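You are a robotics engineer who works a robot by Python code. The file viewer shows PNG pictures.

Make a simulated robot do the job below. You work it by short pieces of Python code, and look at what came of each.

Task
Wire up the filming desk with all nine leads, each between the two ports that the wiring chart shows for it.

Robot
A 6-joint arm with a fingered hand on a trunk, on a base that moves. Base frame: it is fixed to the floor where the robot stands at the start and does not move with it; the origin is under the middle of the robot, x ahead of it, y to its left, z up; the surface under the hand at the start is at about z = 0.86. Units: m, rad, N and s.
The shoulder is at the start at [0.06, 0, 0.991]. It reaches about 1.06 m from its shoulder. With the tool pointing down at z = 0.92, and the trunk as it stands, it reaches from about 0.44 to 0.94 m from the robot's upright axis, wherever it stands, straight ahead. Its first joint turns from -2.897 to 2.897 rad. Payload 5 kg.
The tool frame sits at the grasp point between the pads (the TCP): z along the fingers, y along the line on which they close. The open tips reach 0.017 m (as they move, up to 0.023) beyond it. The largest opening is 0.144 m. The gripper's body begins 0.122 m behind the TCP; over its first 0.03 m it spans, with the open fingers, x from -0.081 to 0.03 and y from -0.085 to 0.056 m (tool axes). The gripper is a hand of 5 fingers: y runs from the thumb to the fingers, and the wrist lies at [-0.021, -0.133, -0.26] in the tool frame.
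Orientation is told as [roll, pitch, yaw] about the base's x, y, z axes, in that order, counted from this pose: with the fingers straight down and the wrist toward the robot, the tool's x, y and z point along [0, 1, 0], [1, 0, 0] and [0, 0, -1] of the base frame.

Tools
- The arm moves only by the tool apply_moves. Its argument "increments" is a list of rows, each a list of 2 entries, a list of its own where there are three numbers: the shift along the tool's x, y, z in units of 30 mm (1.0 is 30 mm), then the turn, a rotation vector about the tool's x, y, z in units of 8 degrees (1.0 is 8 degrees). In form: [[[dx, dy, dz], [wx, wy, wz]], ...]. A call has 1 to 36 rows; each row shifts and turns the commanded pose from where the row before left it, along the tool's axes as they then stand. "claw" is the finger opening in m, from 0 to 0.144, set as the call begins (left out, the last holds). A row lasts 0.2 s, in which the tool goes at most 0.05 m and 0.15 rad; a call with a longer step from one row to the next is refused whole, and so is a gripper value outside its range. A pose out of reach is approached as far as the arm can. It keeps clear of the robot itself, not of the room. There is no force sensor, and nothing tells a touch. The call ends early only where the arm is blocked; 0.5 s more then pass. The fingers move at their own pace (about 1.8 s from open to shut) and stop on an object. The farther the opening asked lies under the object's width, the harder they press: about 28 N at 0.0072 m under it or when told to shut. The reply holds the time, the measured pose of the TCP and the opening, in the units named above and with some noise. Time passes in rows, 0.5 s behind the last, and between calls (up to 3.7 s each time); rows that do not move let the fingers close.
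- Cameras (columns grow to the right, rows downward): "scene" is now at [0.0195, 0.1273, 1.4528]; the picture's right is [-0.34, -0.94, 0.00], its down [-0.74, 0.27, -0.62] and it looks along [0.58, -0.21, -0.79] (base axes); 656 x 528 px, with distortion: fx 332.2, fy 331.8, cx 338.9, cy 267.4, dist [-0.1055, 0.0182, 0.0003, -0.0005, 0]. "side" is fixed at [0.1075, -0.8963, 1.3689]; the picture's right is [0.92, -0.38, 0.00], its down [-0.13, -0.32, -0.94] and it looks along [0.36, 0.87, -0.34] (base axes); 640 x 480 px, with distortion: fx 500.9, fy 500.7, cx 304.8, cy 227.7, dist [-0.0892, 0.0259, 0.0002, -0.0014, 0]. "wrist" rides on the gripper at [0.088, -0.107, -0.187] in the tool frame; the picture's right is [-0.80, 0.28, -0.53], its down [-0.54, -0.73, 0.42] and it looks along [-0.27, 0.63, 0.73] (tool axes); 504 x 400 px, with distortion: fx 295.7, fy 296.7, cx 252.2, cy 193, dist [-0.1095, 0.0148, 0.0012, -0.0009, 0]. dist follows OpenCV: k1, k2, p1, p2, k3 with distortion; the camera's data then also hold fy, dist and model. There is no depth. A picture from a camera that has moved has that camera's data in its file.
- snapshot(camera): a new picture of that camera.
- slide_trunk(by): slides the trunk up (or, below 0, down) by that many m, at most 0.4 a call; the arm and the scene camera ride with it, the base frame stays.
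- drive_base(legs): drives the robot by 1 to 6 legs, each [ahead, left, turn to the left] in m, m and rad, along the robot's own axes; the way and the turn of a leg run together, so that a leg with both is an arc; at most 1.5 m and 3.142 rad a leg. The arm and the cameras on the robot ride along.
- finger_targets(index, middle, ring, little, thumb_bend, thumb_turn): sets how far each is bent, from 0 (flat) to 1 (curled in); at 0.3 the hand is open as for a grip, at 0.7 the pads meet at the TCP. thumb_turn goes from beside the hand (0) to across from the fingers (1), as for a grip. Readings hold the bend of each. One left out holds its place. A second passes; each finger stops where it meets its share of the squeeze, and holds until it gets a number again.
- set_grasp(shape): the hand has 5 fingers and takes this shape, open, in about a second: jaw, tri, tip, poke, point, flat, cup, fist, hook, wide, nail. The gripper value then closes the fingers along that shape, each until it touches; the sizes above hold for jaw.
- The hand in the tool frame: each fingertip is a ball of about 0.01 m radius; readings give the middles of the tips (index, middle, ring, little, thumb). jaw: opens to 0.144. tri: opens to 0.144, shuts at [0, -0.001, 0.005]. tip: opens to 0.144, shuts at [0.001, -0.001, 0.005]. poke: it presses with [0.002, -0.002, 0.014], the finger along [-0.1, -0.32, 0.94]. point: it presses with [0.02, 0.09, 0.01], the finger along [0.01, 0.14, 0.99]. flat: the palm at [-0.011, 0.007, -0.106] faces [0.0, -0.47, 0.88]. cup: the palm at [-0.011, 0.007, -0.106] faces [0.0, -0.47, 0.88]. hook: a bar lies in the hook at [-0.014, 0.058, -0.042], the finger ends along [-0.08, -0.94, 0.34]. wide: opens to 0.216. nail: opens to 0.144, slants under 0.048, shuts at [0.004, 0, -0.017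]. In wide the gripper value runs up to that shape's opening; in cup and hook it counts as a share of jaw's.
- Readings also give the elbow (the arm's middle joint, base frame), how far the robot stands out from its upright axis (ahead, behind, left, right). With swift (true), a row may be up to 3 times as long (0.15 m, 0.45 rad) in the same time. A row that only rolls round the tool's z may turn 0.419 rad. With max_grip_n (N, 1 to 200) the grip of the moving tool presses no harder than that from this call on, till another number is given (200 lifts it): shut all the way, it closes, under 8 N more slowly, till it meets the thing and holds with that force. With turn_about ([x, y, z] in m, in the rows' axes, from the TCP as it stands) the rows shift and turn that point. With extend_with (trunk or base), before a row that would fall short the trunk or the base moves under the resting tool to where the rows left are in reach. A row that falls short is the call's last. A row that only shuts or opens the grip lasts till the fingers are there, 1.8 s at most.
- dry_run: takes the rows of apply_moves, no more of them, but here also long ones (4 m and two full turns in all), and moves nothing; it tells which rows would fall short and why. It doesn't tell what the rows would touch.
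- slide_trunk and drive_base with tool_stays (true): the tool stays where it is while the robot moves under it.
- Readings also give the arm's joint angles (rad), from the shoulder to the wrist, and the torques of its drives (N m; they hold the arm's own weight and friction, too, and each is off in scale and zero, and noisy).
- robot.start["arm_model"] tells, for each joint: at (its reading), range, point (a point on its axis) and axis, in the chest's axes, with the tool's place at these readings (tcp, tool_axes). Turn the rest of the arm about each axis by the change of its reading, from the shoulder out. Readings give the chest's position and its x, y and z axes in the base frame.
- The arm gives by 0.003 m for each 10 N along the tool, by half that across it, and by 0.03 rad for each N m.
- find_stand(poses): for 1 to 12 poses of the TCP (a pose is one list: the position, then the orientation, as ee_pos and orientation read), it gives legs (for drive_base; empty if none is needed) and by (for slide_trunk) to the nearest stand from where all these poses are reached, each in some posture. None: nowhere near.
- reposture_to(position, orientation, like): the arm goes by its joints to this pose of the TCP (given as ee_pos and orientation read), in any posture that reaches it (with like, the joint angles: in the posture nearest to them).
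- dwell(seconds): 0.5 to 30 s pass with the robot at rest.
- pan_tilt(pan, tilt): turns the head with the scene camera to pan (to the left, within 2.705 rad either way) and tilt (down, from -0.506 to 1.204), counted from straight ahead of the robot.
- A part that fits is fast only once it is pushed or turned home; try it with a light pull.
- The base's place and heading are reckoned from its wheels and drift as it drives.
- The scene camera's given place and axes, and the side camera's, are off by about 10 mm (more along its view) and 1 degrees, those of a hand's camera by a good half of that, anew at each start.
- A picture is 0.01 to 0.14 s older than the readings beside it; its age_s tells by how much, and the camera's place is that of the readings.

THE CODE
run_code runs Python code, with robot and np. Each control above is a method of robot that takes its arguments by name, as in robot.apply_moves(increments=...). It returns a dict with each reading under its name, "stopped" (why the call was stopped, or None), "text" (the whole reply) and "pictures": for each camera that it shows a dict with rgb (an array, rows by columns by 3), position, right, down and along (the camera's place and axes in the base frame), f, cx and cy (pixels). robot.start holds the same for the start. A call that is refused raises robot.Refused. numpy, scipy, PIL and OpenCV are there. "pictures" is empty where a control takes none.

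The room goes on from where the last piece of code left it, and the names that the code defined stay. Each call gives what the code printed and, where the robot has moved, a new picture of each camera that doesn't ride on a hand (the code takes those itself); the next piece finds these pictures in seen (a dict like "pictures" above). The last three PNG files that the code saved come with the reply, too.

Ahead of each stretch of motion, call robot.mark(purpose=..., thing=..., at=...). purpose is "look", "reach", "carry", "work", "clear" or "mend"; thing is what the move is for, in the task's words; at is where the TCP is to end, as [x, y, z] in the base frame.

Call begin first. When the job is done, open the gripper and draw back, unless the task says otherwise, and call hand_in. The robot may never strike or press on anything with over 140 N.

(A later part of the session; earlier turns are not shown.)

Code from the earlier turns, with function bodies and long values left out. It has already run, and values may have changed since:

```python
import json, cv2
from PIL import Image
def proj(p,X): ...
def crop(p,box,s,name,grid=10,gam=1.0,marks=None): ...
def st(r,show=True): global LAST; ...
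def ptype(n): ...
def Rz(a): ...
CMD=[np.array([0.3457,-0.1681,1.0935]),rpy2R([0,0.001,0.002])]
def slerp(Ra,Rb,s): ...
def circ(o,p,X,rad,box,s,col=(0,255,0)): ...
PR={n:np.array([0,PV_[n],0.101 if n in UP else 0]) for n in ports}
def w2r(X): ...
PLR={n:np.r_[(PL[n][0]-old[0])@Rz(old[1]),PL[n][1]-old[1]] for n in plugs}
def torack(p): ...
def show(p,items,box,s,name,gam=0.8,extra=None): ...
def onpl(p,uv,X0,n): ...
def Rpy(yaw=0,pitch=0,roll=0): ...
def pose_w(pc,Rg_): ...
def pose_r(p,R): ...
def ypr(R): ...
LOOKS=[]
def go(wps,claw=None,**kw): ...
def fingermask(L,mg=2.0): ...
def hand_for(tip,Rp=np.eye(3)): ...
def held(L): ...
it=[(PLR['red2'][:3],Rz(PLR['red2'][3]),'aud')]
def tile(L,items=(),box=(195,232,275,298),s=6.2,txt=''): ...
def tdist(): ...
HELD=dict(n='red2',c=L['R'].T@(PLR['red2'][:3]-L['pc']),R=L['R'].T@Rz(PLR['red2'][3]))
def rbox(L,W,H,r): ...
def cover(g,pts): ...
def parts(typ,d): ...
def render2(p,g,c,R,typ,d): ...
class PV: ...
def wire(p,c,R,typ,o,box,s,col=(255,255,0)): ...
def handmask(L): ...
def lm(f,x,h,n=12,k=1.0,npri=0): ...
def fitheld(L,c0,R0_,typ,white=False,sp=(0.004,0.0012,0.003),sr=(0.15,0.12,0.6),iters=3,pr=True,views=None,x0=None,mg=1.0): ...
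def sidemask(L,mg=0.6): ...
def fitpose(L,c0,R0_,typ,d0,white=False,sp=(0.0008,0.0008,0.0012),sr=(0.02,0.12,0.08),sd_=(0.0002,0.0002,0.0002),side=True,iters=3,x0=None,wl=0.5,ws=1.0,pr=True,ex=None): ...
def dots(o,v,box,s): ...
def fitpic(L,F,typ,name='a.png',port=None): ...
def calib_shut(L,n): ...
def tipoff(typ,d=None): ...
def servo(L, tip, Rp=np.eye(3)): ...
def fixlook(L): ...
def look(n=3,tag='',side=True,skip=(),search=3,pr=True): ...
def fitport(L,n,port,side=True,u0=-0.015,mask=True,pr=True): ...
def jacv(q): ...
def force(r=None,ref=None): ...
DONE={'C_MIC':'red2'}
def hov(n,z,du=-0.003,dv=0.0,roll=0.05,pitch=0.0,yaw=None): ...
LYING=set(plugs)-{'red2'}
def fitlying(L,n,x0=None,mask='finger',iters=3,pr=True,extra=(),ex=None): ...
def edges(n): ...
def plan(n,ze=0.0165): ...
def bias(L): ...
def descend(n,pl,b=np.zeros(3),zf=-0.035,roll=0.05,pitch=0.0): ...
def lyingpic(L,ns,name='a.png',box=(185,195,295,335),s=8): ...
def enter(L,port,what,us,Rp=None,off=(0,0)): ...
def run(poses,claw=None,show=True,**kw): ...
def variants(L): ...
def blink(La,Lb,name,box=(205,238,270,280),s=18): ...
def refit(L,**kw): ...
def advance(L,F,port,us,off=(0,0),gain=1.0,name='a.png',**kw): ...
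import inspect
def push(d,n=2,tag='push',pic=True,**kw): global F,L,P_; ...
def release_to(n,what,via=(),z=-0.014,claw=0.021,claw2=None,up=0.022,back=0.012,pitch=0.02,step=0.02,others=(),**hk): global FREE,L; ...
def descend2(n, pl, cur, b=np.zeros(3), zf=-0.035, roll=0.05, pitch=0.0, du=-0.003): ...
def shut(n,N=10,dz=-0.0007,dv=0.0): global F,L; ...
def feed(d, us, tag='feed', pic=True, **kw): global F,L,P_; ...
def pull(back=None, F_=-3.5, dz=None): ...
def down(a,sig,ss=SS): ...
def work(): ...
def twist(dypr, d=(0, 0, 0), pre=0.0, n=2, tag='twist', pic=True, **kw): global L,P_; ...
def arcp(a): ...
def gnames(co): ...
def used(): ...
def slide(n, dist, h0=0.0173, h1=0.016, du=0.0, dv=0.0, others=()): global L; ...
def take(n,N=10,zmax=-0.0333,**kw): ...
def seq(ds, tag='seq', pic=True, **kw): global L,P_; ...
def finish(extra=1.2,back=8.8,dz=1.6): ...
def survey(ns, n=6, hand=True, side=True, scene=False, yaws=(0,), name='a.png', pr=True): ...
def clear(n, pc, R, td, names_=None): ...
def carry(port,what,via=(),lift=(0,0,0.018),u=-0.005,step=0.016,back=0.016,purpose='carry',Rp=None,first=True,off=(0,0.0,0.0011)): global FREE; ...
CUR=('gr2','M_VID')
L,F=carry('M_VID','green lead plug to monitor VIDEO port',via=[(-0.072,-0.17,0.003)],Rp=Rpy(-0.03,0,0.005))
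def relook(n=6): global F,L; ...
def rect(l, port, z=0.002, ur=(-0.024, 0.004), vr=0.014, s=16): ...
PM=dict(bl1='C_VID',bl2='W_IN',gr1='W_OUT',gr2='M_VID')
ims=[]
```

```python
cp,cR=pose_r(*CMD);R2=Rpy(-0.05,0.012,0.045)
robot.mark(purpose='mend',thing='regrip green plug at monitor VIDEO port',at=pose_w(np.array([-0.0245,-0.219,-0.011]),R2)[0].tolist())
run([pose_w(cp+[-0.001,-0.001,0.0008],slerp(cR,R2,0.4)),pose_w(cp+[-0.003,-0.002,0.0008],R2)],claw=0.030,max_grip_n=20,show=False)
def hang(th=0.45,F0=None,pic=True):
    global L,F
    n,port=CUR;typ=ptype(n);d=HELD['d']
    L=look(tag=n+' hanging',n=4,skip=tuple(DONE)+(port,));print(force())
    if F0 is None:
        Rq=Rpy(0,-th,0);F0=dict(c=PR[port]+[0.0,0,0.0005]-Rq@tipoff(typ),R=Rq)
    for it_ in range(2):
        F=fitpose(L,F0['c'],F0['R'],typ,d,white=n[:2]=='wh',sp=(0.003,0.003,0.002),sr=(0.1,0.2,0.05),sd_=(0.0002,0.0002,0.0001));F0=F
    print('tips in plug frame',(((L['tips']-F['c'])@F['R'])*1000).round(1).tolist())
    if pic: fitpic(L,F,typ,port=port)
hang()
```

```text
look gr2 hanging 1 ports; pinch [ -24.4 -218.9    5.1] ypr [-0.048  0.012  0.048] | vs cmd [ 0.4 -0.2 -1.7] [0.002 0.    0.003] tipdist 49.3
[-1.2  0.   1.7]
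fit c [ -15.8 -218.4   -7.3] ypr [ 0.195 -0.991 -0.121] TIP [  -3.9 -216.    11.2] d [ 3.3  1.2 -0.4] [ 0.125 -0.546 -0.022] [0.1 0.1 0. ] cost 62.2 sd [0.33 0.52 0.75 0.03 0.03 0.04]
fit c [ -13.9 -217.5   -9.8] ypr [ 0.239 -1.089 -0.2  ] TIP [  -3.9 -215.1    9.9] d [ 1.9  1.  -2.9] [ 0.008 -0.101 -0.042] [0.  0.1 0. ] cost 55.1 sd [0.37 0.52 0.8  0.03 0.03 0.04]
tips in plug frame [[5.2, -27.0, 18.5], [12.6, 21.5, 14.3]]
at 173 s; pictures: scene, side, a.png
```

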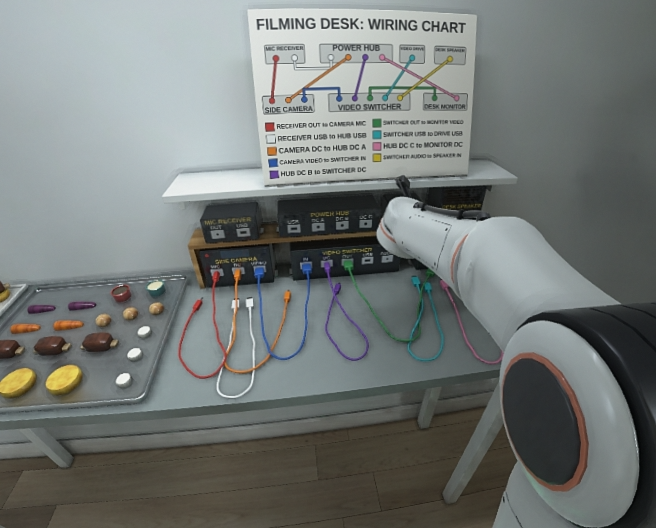

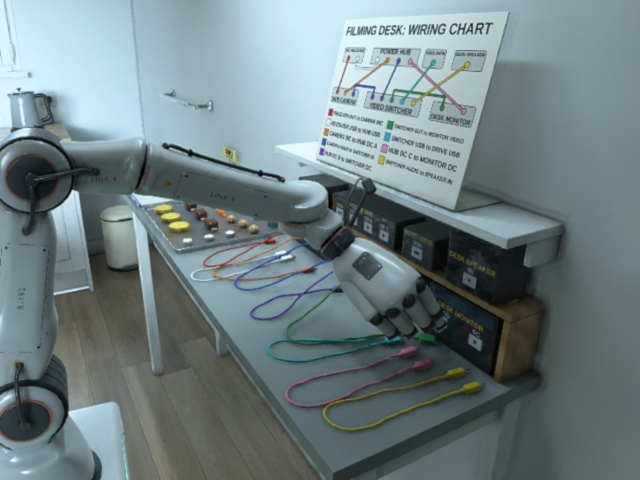

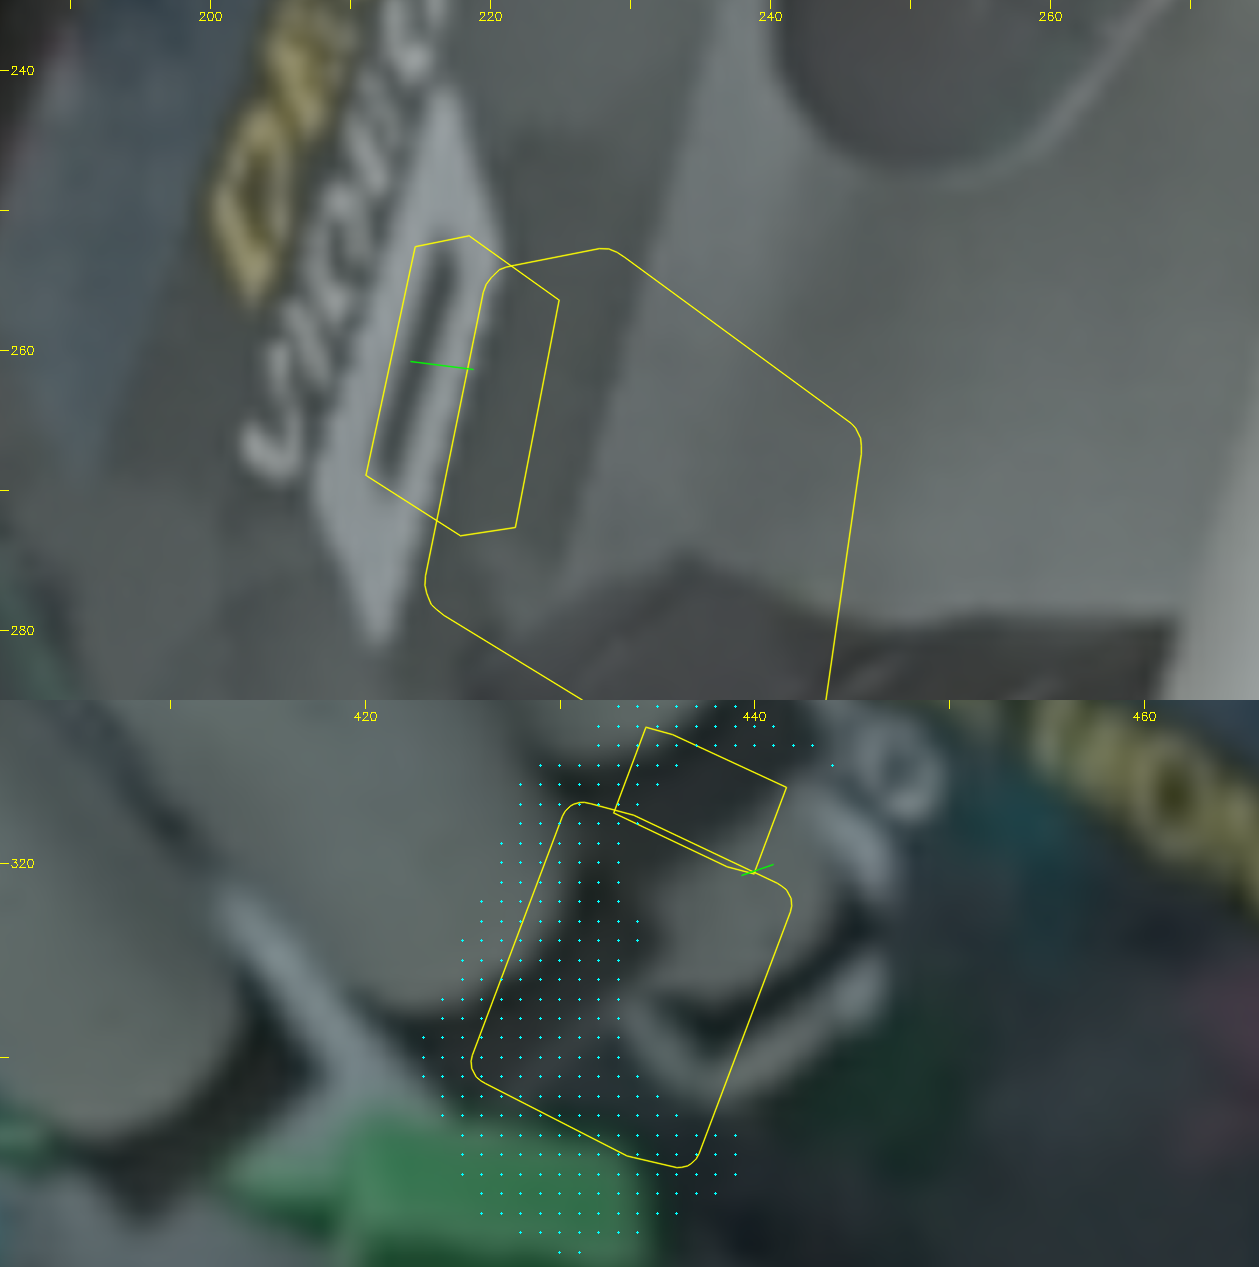

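```python
S=survey(['gr2'],scene=True,n=8)
o1=crop(S['side'],(370,310,460,370),14,'a.png',gam=0.7)
o2=crop(S['scene'],(395,250,465,310),14,'b.png',gam=0.7)
crop(S['cam'],(160,200,400,400),4,'c.png',gam=0.7)
```

```text
at 173 s; pictures: a.png, b.png, c.png
```

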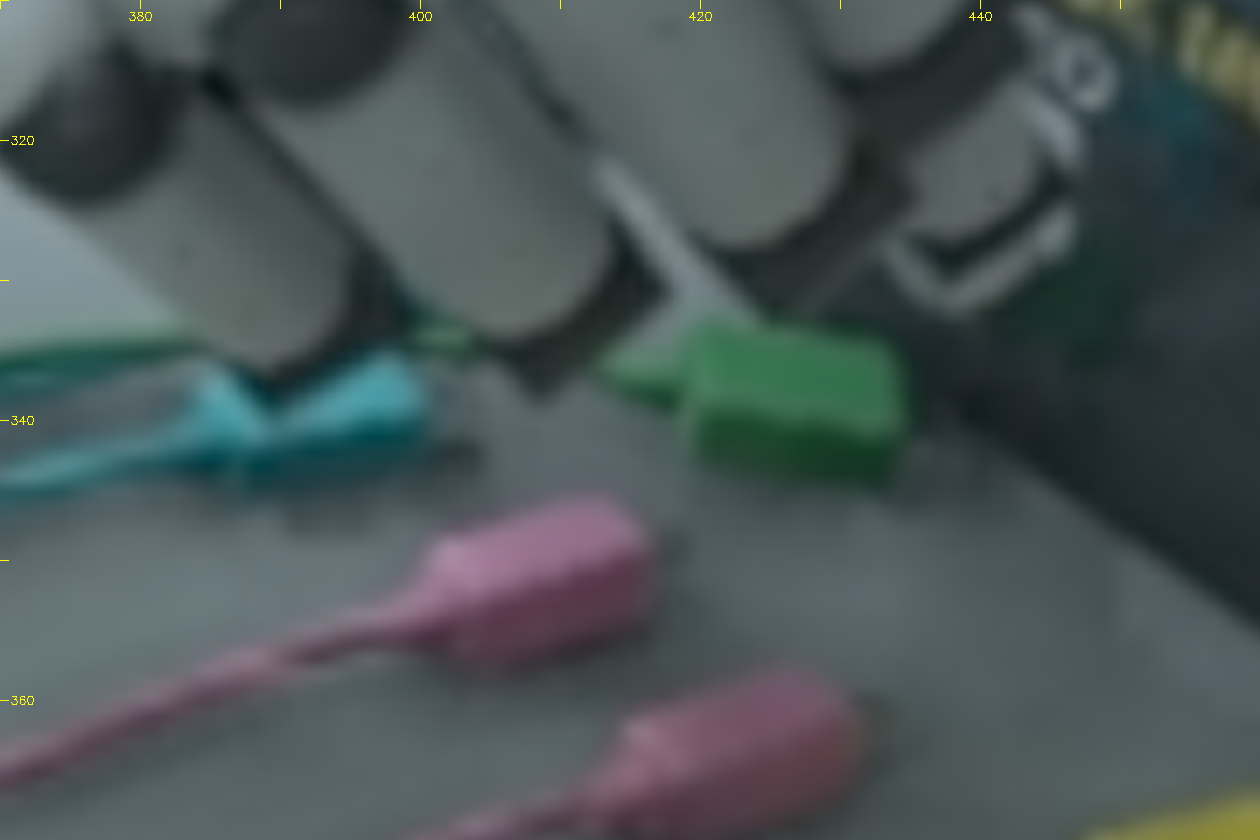

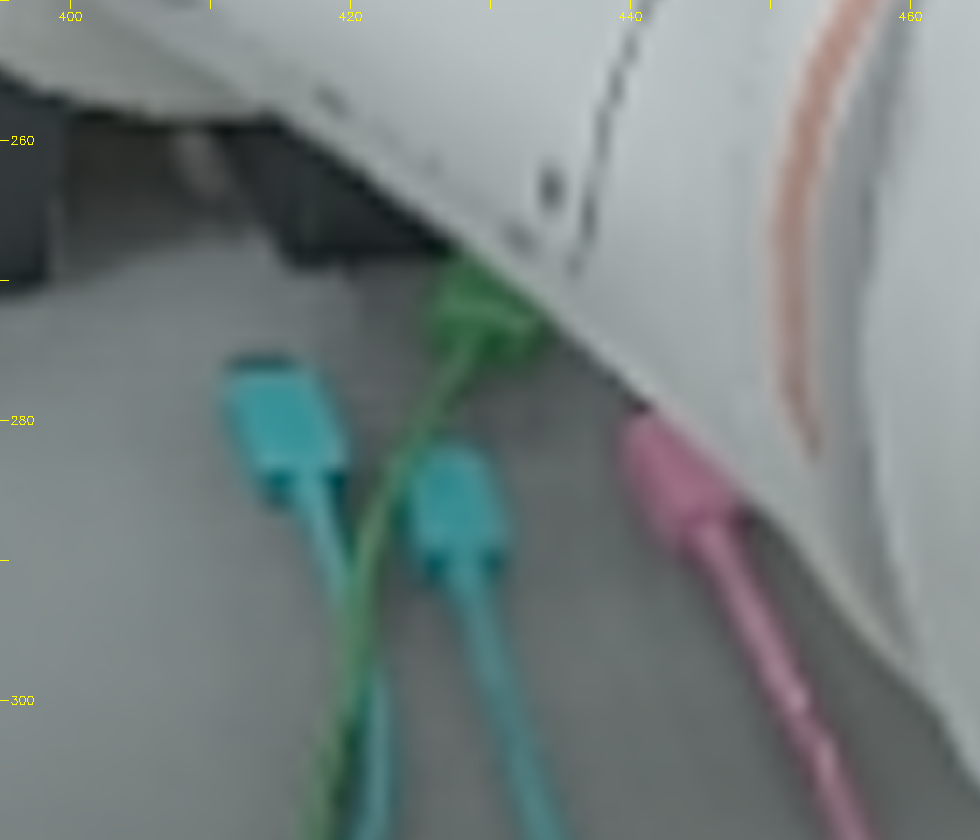

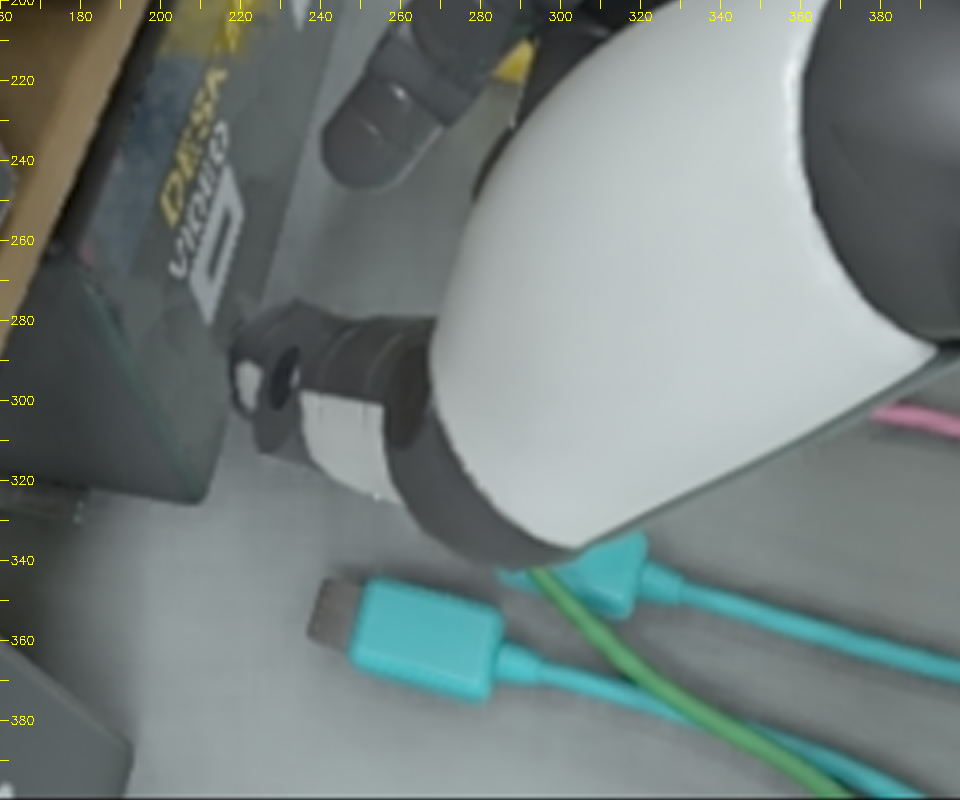

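```python
def fitfree(cams,n,c0,R0_,sp=(0.01,0.01,0.002),sr=(0.4,0.15,0.15),iters=5,masks=None,sigs=None):
    typ=ptype(n);x=np.zeros(6);wh=n[:2]=='wh'
    pose=lambda x:(c0+x[:3],R0_@Rpy(*x[3:]))
    for it_ in range(iters):
        c,R=pose(x);vs=[PV(p,c,R,typ,m=3,white=wh,sig=0.65,sigc=0.95,wl=1 if wh else 0.3,excl=None if masks is None else masks[i]) for i,p in enumerate(cams)];vs=[v for v in vs if v.ok]
        x,cst,sd,r=lm(lambda x:np.r_[np.concatenate([v.res(*pose(x)) for v in vs])*0.25,x/np.r_[sp,sr]],x,[1e-4]*3+[4e-3,4e-3,1e-2],npri=6,k=0.5)
    c,R=pose(x);print(n,'c',(c*1000).round(1),'ypr',ypr(R).round(3),'sd',(sd*[1e3,1e3,1e3,1,1,1]).round(2),'cost/n',round(cst/len(r)*100,1));return c,R
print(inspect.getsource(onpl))
cg=onpl(S['side'],(426.5,339),-0.037);print(cg)
cg,Rg2=fitfree([S['side']],'gr2',cg,Rpy(-0.6,0.05,0),sp=(0.01,0.01,0.001))
t1=onpl(S['cam'],(266,360),-0.0385);print(t1)
PLR['te1']=fitlying(S,'te1',x0=np.r_[t1,0.0],mask='hand',iters=5)
t2=onpl(S['cam'],(304,342),-0.0385);print(t2)
PLR['te2']=fitlying(S,'te2',x0=np.r_[t2,-0.1],mask='hand',extra=[S['scene']],iters=5)
it=[(cg,Rg2,'vid')]+[(PLR[k][:3],Rz(PLR[k][3]),ptype(k)) for k in('te1','te2','pi1','pi2')]
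show(S['side'],it,(370,310,460,370),14,'a.png',0.7);show(S['scene'],it,(395,250,465,310),14,'b.png',0.7);show(S['cam'],it,(160,200,400,400),4,'c.png',0.7)
```

```text
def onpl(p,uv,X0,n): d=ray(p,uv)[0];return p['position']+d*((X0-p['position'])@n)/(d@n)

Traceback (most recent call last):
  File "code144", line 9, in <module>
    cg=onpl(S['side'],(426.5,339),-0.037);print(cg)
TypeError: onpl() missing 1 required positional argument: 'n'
at 173 s; pictures: none, as the robot has not moved
```

```python
def onz(p,uv,z): return onpl(p,uv,np.array([0,0,z]),np.array([0,0,1.]))
cg=onz(S['side'],(426.5,339),-0.037);print(cg)
cg,Rg2=fitfree([S['side']],'gr2',cg,Rpy(-0.6,0.05,0),sp=(0.01,0.01,0.001))
t1=onz(S['cam'],(266,360),-0.0385);print(t1)
PLR['te1']=fitlying(S,'te1',x0=np.r_[t1,0.0],mask='hand',iters=5)
t2=onz(S['cam'],(304,342),-0.0385);print(t2)
PLR['te2']=fitlying(S,'te2',x0=np.r_[t2,-0.1],mask='hand',extra=[S['scene']],iters=5)
it=[(cg,Rg2,'vid')]+[(PLR[k][:3],Rz(PLR[k][3]),ptype(k)) for k in('te1','te2','pi1','pi2')]
show(S['side'],it,(370,310,460,370),14,'a.png',0.7);show(S['scene'],it,(395,250,465,310),14,'b.png',0.7);show(S['cam'],it,(160,200,400,400),4,'c.png',0.7)
```

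```text
[-0.022  -0.2118 -0.037 ]
gr2 c [ -21.8 -211.1  -37. ] ypr [-0.679  0.092  0.013] sd [1.5  1.55 0.98 0.12 0.07 0.08] cost/n 0.7
[-0.0503 -0.1616 -0.0385]
lying te1 [ -51.  -161.2  -38.9] -0.071 moved [-0.71  0.44 -0.07] cost/n 1.5
[-0.0777 -0.1795 -0.0385]
lying te2 [ -75.1 -180.6  -38.9] -0.098 moved [ 2.54 -1.11  0.  ] cost/n 4.0
at 173 s; pictures: a.png, b.png, c.png
```

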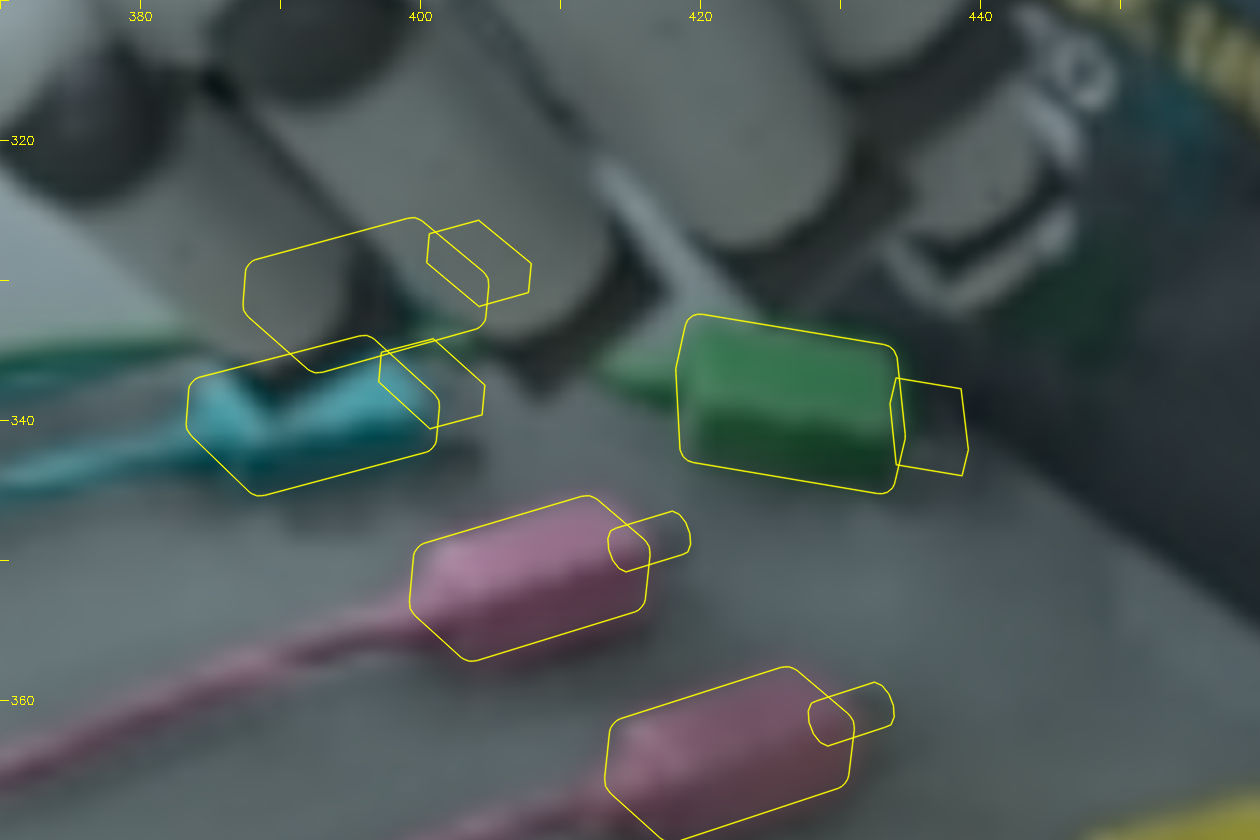

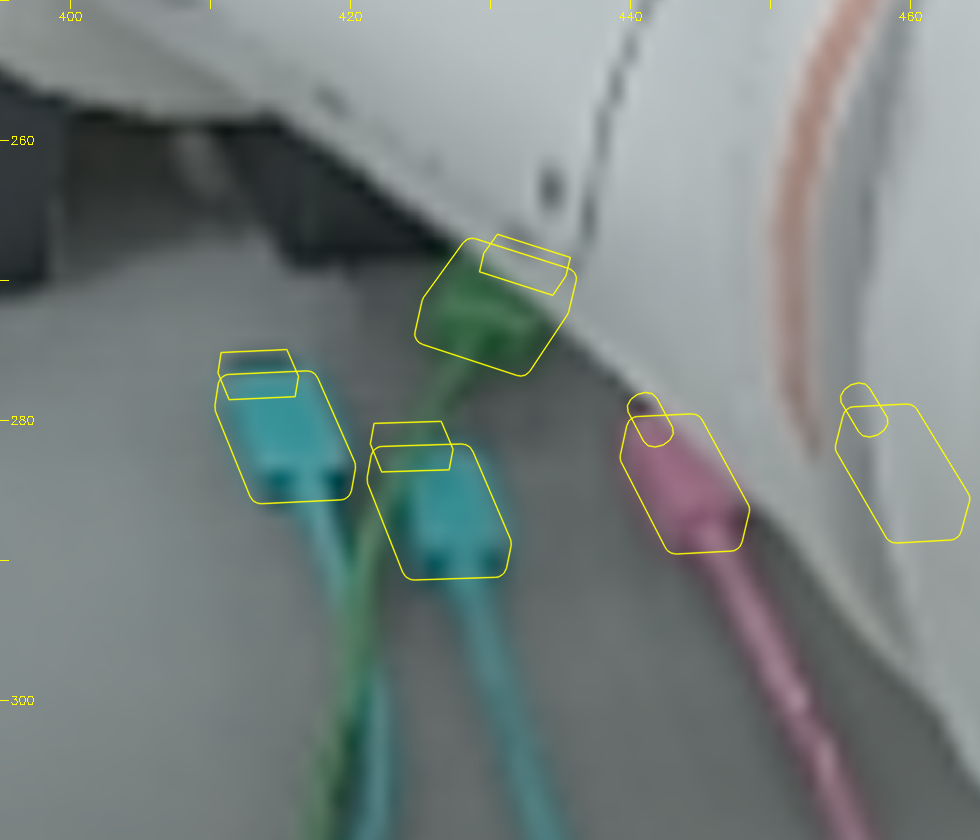

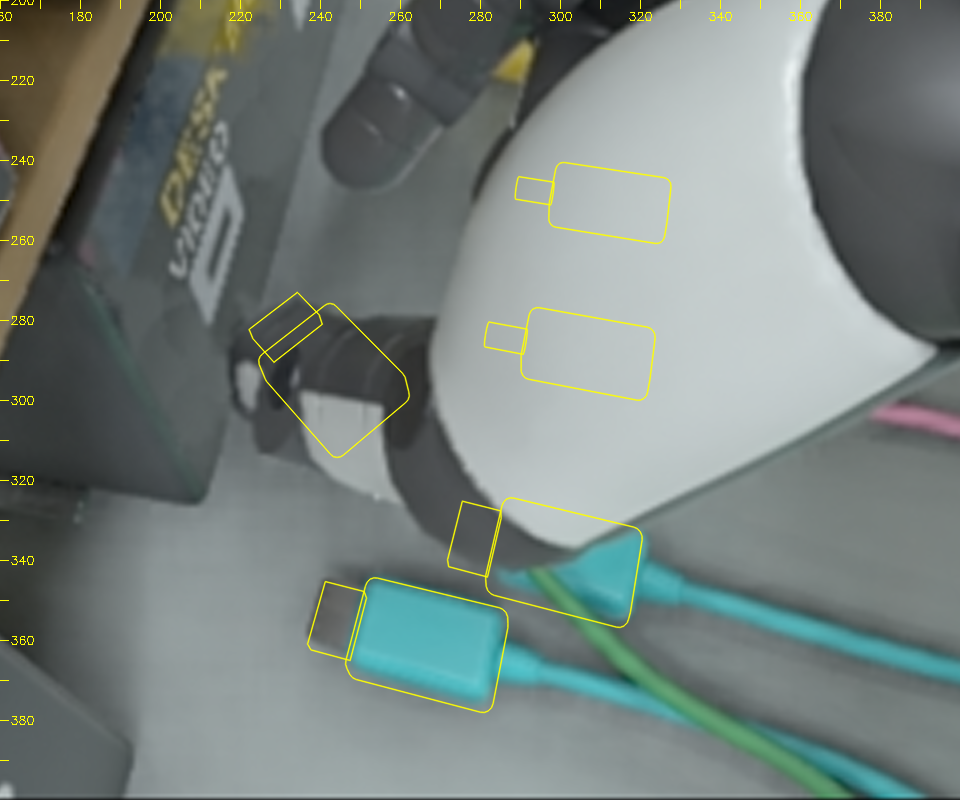

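```python
PLR['gr2']=np.r_[cg,ypr(Rg2)[0]];LYING.add('gr2')
print('tips',LAST['fingertips'])
KN={}
for nm,uv in dict(mid=(425,334),ring=(408.5,338),lit=(390,338),midP=(424,327.5),ringP=(406,334),litP=(389,336)).items():
    KN[nm]=[((onpl(S['side'],uv,S['pc']+[0,dv,0],np.array([0,1.,0]))-S['pc'])@S['R']*1000).round(0).tolist() for dv in(-0.015,-0.03,-0.045)];print(nm,KN[nm])
Rq=Rpy(-0.2,0.11,0.08);camrel=S['R'].T@(S['cam']['position']-S['pc']);print('cam rel',camrel)
for pc in(np.array([-0.030,-0.2053,-0.0335]),np.array([-0.031,-0.216,-0.0335])):
    print('cam',((pc+Rq@camrel)*1000).round(0),clear('gr2',pc,Rq,0.049))
    for nm in('mid','ring','lit','midP','ringP','litP'): print('  ',nm,[((pc+Rq@np.array(k)/1000)*1000).round(0).tolist() for k in KN[nm]])
print({k:(PLR[k][:2]*1000).round(0).tolist() for k in('te1','te2','pi1','pi2')})
print('cam at earlier insertions',[(l['cam']['position']*1000).round(0).tolist() for l in LOOKS if l['tag'].endswith('push') and l['pc'][0]>-0.015])
```

```text
tips [[0.0006, 0.0242, 0.0051], [-0.0124, -0.0062, -0.0688], [-0.035, -0.0093, -0.0802], [-0.0504, -0.0109, -0.0886], [0.0005, -0.0251, 0.004]]
mid [[-24.0, -17.0, -10.0], [-38.0, -32.0, 3.0], [-52.0, -47.0, 17.0]]
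ring [[-61.0, -18.0, -7.0], [-74.0, -33.0, 6.0], [-87.0, -48.0, 20.0]]
lit [[-101.0, -20.0, 5.0], [-113.0, -35.0, 18.0], [-125.0, -50.0, 31.0]]
midP [[-28.0, -16.0, 4.0], [-42.0, -31.0, 17.0], [-56.0, -46.0, 30.0]]
ringP [[-67.0, -18.0, 3.0], [-80.0, -33.0, 16.0], [-93.0, -48.0, 29.0]]
litP [[-103.0, -20.0, 10.0], [-115.0, -35.0, 23.0], [-127.0, -49.0, 36.0]]
cam rel [-0.0589  0.1204  0.1961]
cam [-45. -96. 177.] {'index-gr2': np.float64(3.1), 'thumb-te1': np.float64(4.5), 'thumb-gr2': np.float64(1.1)}
   mid [[-58.0, -216.0, -42.0], [-73.0, -229.0, -29.0], [-89.0, -243.0, -15.0]]
   ring [[-94.0, -210.0, -35.0], [-108.0, -223.0, -22.0], [-123.0, -237.0, -8.0]]
   lit [[-132.0, -205.0, -19.0], [-146.0, -219.0, -6.0], [-159.0, -232.0, 7.0]]
   midP [[-60.0, -216.0, -28.0], [-76.0, -229.0, -15.0], [-91.0, -242.0, -1.0]]
   ringP [[-99.0, -210.0, -25.0], [-113.0, -223.0, -11.0], [-128.0, -237.0, 2.0]]
   litP [[-134.0, -205.0, -14.0], [-147.0, -219.0, -1.0], [-161.0, -232.0, 12.0]]
cam [ -46. -107.  177.] {'thumb-gr2': np.float64(-9.4)}
   mid [[-59.0, -227.0, -42.0], [-74.0, -240.0, -29.0], [-90.0, -253.0, -15.0]]
   ring [[-95.0, -221.0, -35.0], [-109.0, -234.0, -22.0], [-124.0, -248.0, -8.0]]
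   lit [[-133.0, -216.0, -19.0], [-147.0, -230.0, -6.0], [-160.0, -243.0, 7.0]]
   midP [[-61.0, -226.0, -28.0], [-77.0, -240.0, -15.0], [-92.0, -253.0, -1.0]]
   ringP [[-100.0, -221.0, -25.0], [-114.0, -234.0, -11.0], [-129.0, -247.0, 2.0]]
   litP [[-135.0, -216.0, -14.0], [-148.0, -230.0, -1.0], [-162.0, -242.0, 12.0]]
{'te1': [-51.0, -161.0], 'te2': [-75.0, -181.0], 'pi1': [-76.0, -225.0], 'pi2': [-78.0, -264.0]}
cam at earlier insertions [[-62.0, 371.0, 208.0], [-60.0, 371.0, 208.0], [-70.0, 316.0, 211.0], [-70.0, 316.0, 211.0], [-64.0, 215.0, 202.0], [-63.0, 217.0, 201.0], [-64.0, 107.0, 213.0]]
at 173 s; pictures: none, as the robot has not moved
```

```python
import inspect
S=survey((),scene=True)
its=[(cg,Rg2,'vid')]+[(PLR[k][:3],Rz(PLR[k][3]),ptype(k)) for k in('te1','te2','pi1','pi2','ye1','ye2')]
show(S['cam'],its,(120,170,380,380),4.6,'a.png',0.8)
c=proj(S['side'],cg)[0];show(S['side'],its,(c[0]-70,c[1]-45,c[0]+70,c[1]+45),9,'b.png',0.8)
c=proj(S['scene'],cg)[0];show(S['scene'],[],(c[0]-70,c[1]-50,c[0]+70,c[1]+60),9,'c.png',0.8)
print(S['tips']*1000,S['pc']*1000,S['cam']['position']*1000)
```

```text
[[ -26.4088 -244.0498    5.7169]
 [ -22.3007 -194.9093    5.9253]] [ -24.4295 -218.9275    5.116 ] [ -75.4393 -105.6173  207.491 ]
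at 173 s; pictures: a.png, b.png, c.png
```

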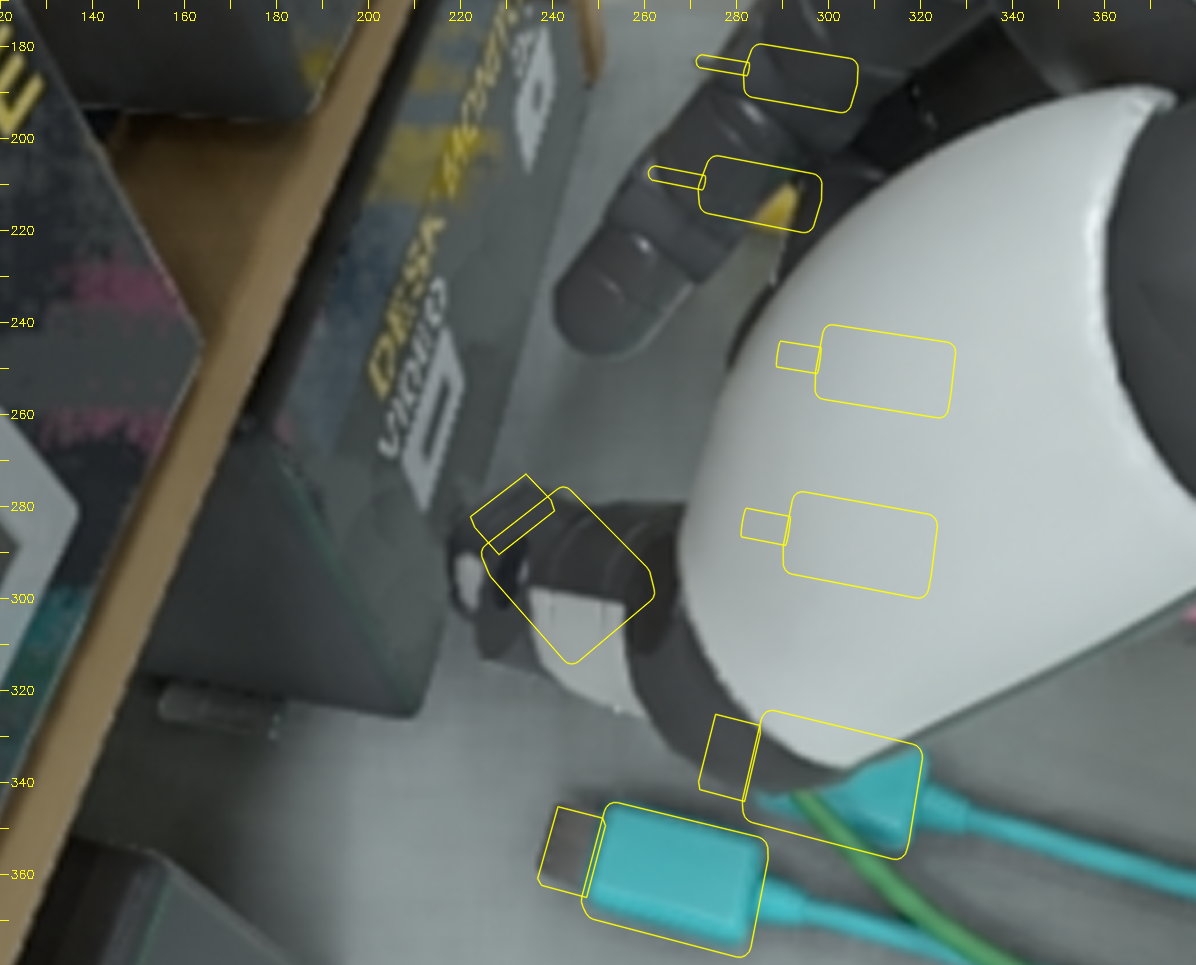

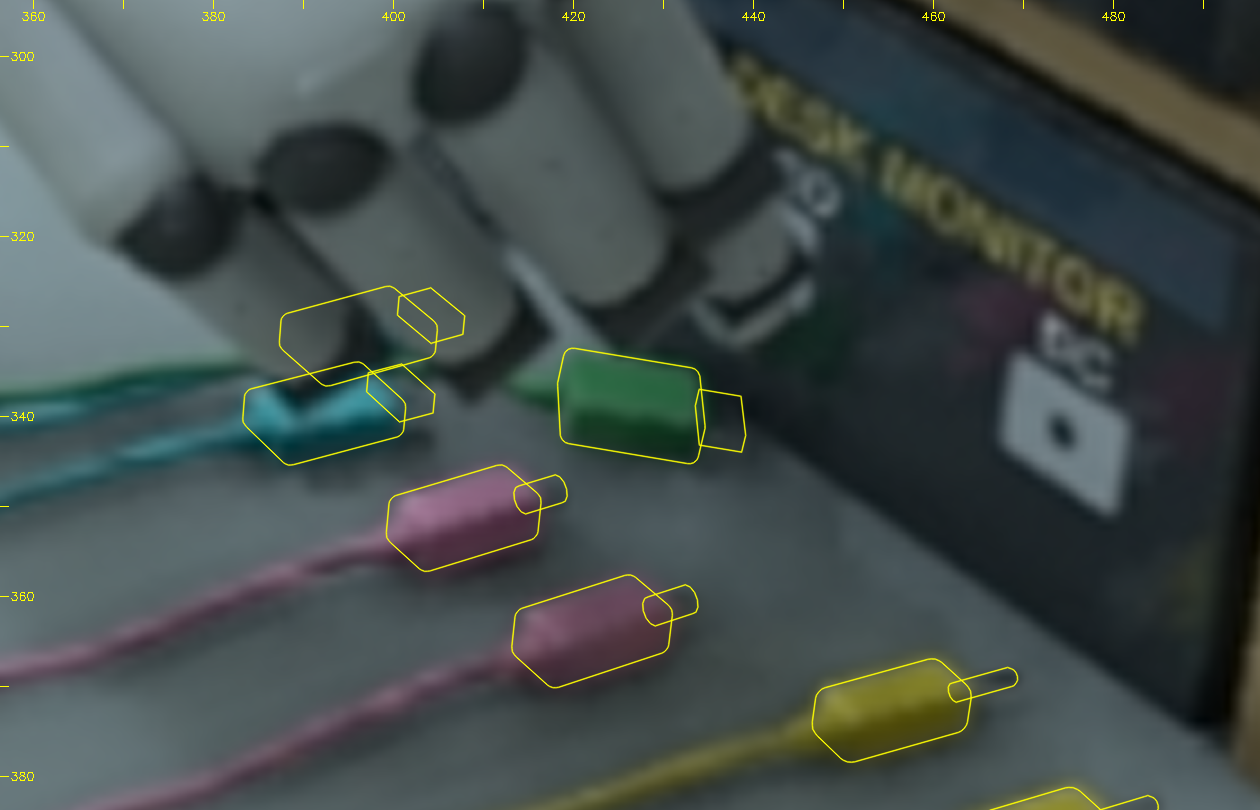

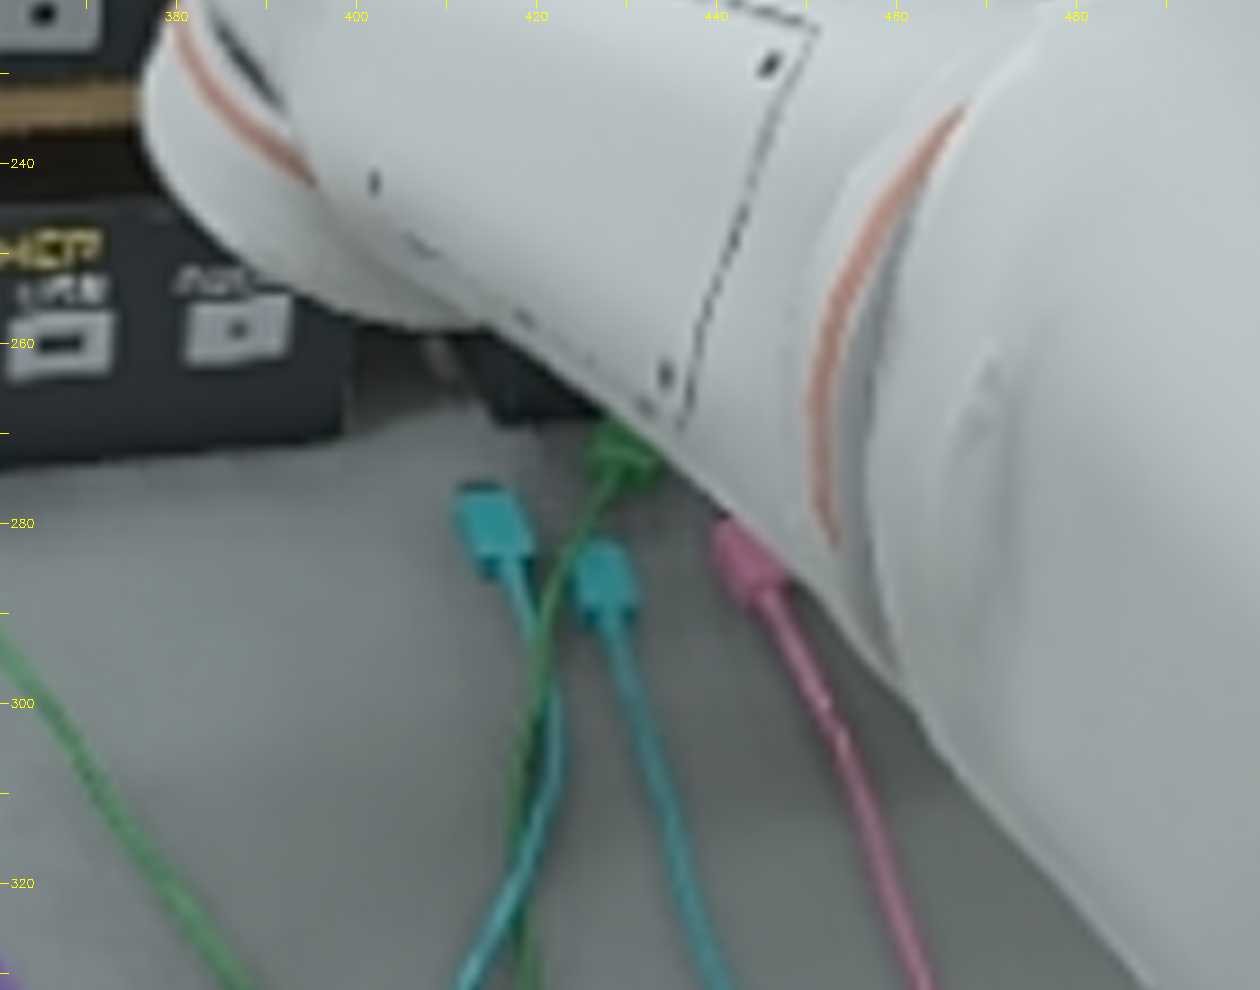

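```python
cp_=S['cam']['position']
def ex(p):
    def f(o,box,s):
        circ(o,p,cp_,0.02,box,s)
        for a,b in(([-0.042,-0.4,0.197],[-0.042,0.4,0.197]),([-0.042,-0.4,0.213],[-0.042,0.4,0.213])):
            uv=(proj(p,np.linspace(a,b,30))-box[:2])*s
            cv2.polylines(o,[uv.round().astype(np.int32)],False,(255,0,0),1)
    return f
c=proj(S['side'],cp_)[0];show(S['side'],[],(c[0]-120,c[1]-80,c[0]+140,c[1]+170),4.5,'a.png',0.8,ex(S['side']))
c=proj(S['scene'],cp_)[0];show(S['scene'],[],(c[0]-110,c[1]-100,c[0]+130,c[1]+130),5,'b.png',0.8,ex(S['scene']))
```

```text
at 173 s; pictures: a.png, b.png
```

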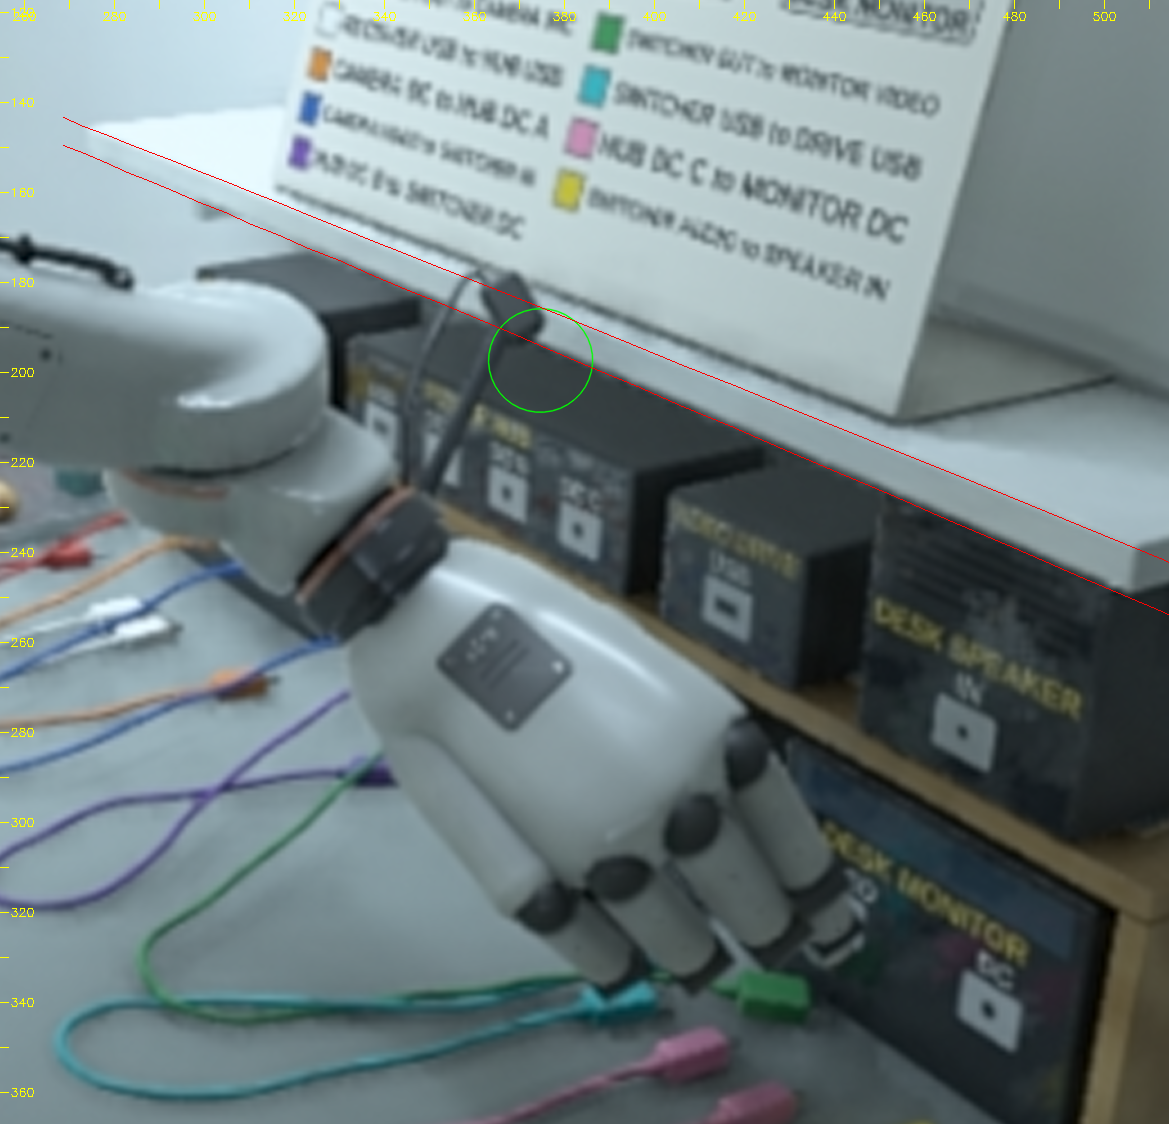

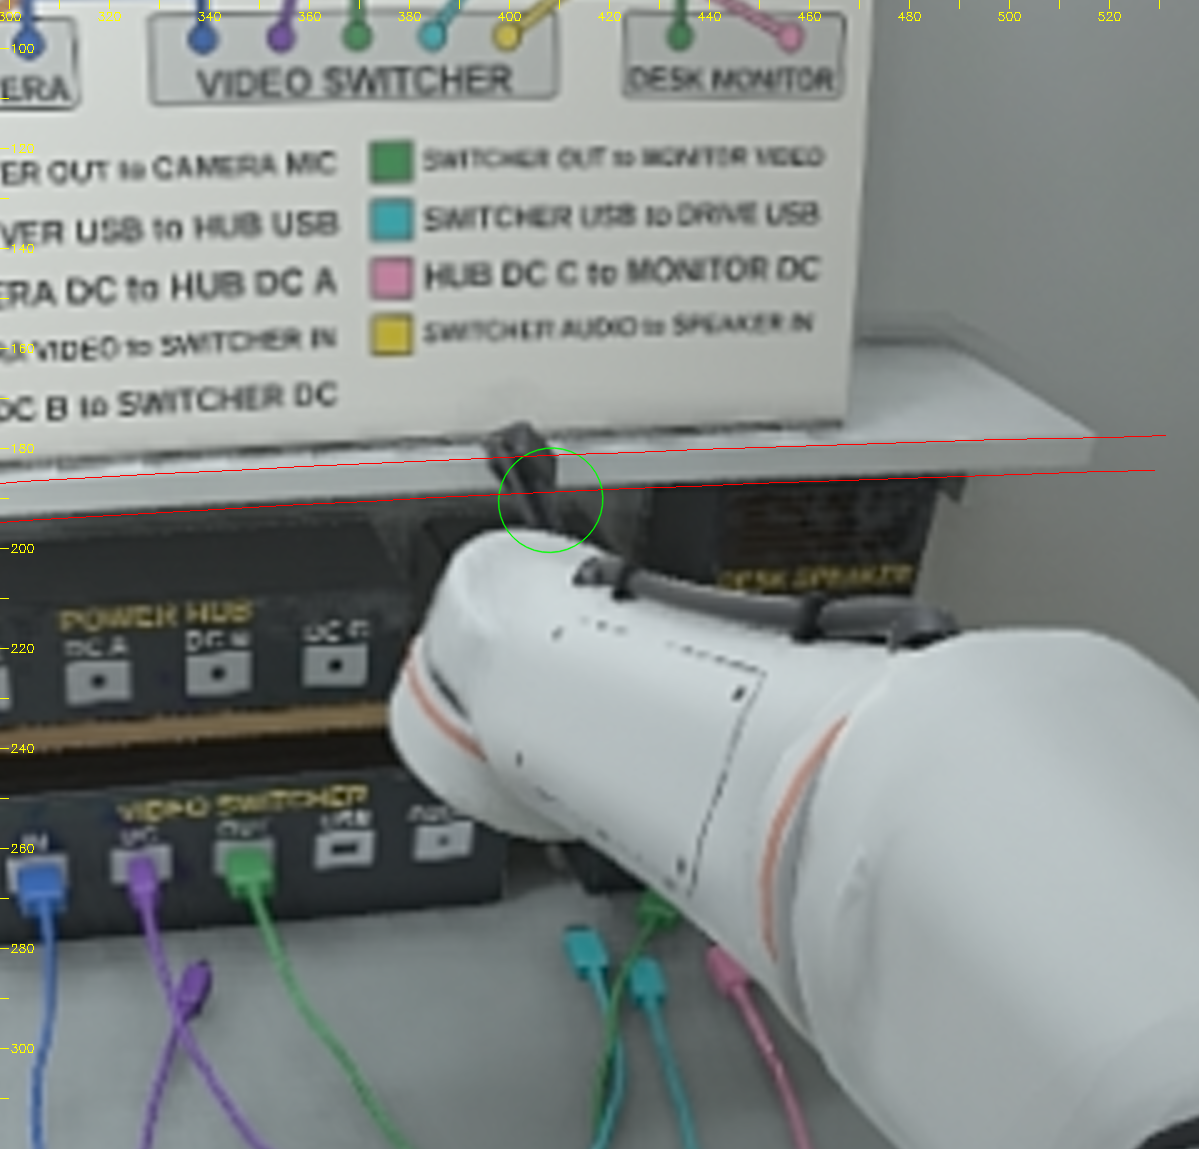

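```python
print({k:v for k,v in LAST.items() if k not in('pictures','text')})
pT,RT=pose_w(S['pc'],S['R'])
tipsR=w2r(pT+np.array(LAST['fingertips'])@RT.T);print(((tipsR-S['pc'])@S['R']*1000).round(1))
def ex(o,box,s):
    for X in tipsR: circ(o,S['side'],X,0.009,box,s)
show(S['side'],[],(360,265,460,350),12,'a.png',0.6,ex)
```

```text
{'stopped': None, 't': 172.7, 'ee_pos': [0.6026, -0.2898, 0.9163], 'orientation': [0.7, -0.011, -1.566], 'gripper_width': 0.0271, 'shape': 'tip', 'bend': [0.62, 0.94, 0.96, 0.97, 0.63, 1.0], 'fingertips': [[0.0006, 0.0242, 0.0051], [-0.0124, -0.0062, -0.0688], [-0.035, -0.0093, -0.0802], [-0.0504, -0.0109, -0.0886], [0.0005, -0.0251, 0.004]], 'joint angles': [-0.045, 0.091, 0.0, 1.845, -1.278, 0.974, 2.171], 'joint torques': [0.75, -20.84, -0.14, -14.76, -2.16, -0.74, -0.01], 'elbow': [0.0228, -0.1746, 1.2118], "joints allow a turn about the tool's z of": [2.618, -0.873], 'trunk travel left (down, up)': [-0.27, 0.32], 'robot x, y, heading': [-0.1094, -0.1777, 0.004], 'stands out': [0.733, 0.319, 0.319, 0.319], 'chest position': [-0.1078, -0.1767, 0.8606], 'chest axes': [[1.0, 0.0013, -0.0009], [-0.0013, 1.0, -0.0003], [0.0009, 0.0003, 1.0]], 'head pan, tilt': [-0.052, 0.618]}
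[[ -0.8 -25.1   1.8]
 [-57.4  11.   47.1]
 [-81.7  15.   40.6]
 [-98.7  17.2  36.8]
 [  1.   24.1  -0.3]]
at 173 s; pictures: a.png
```

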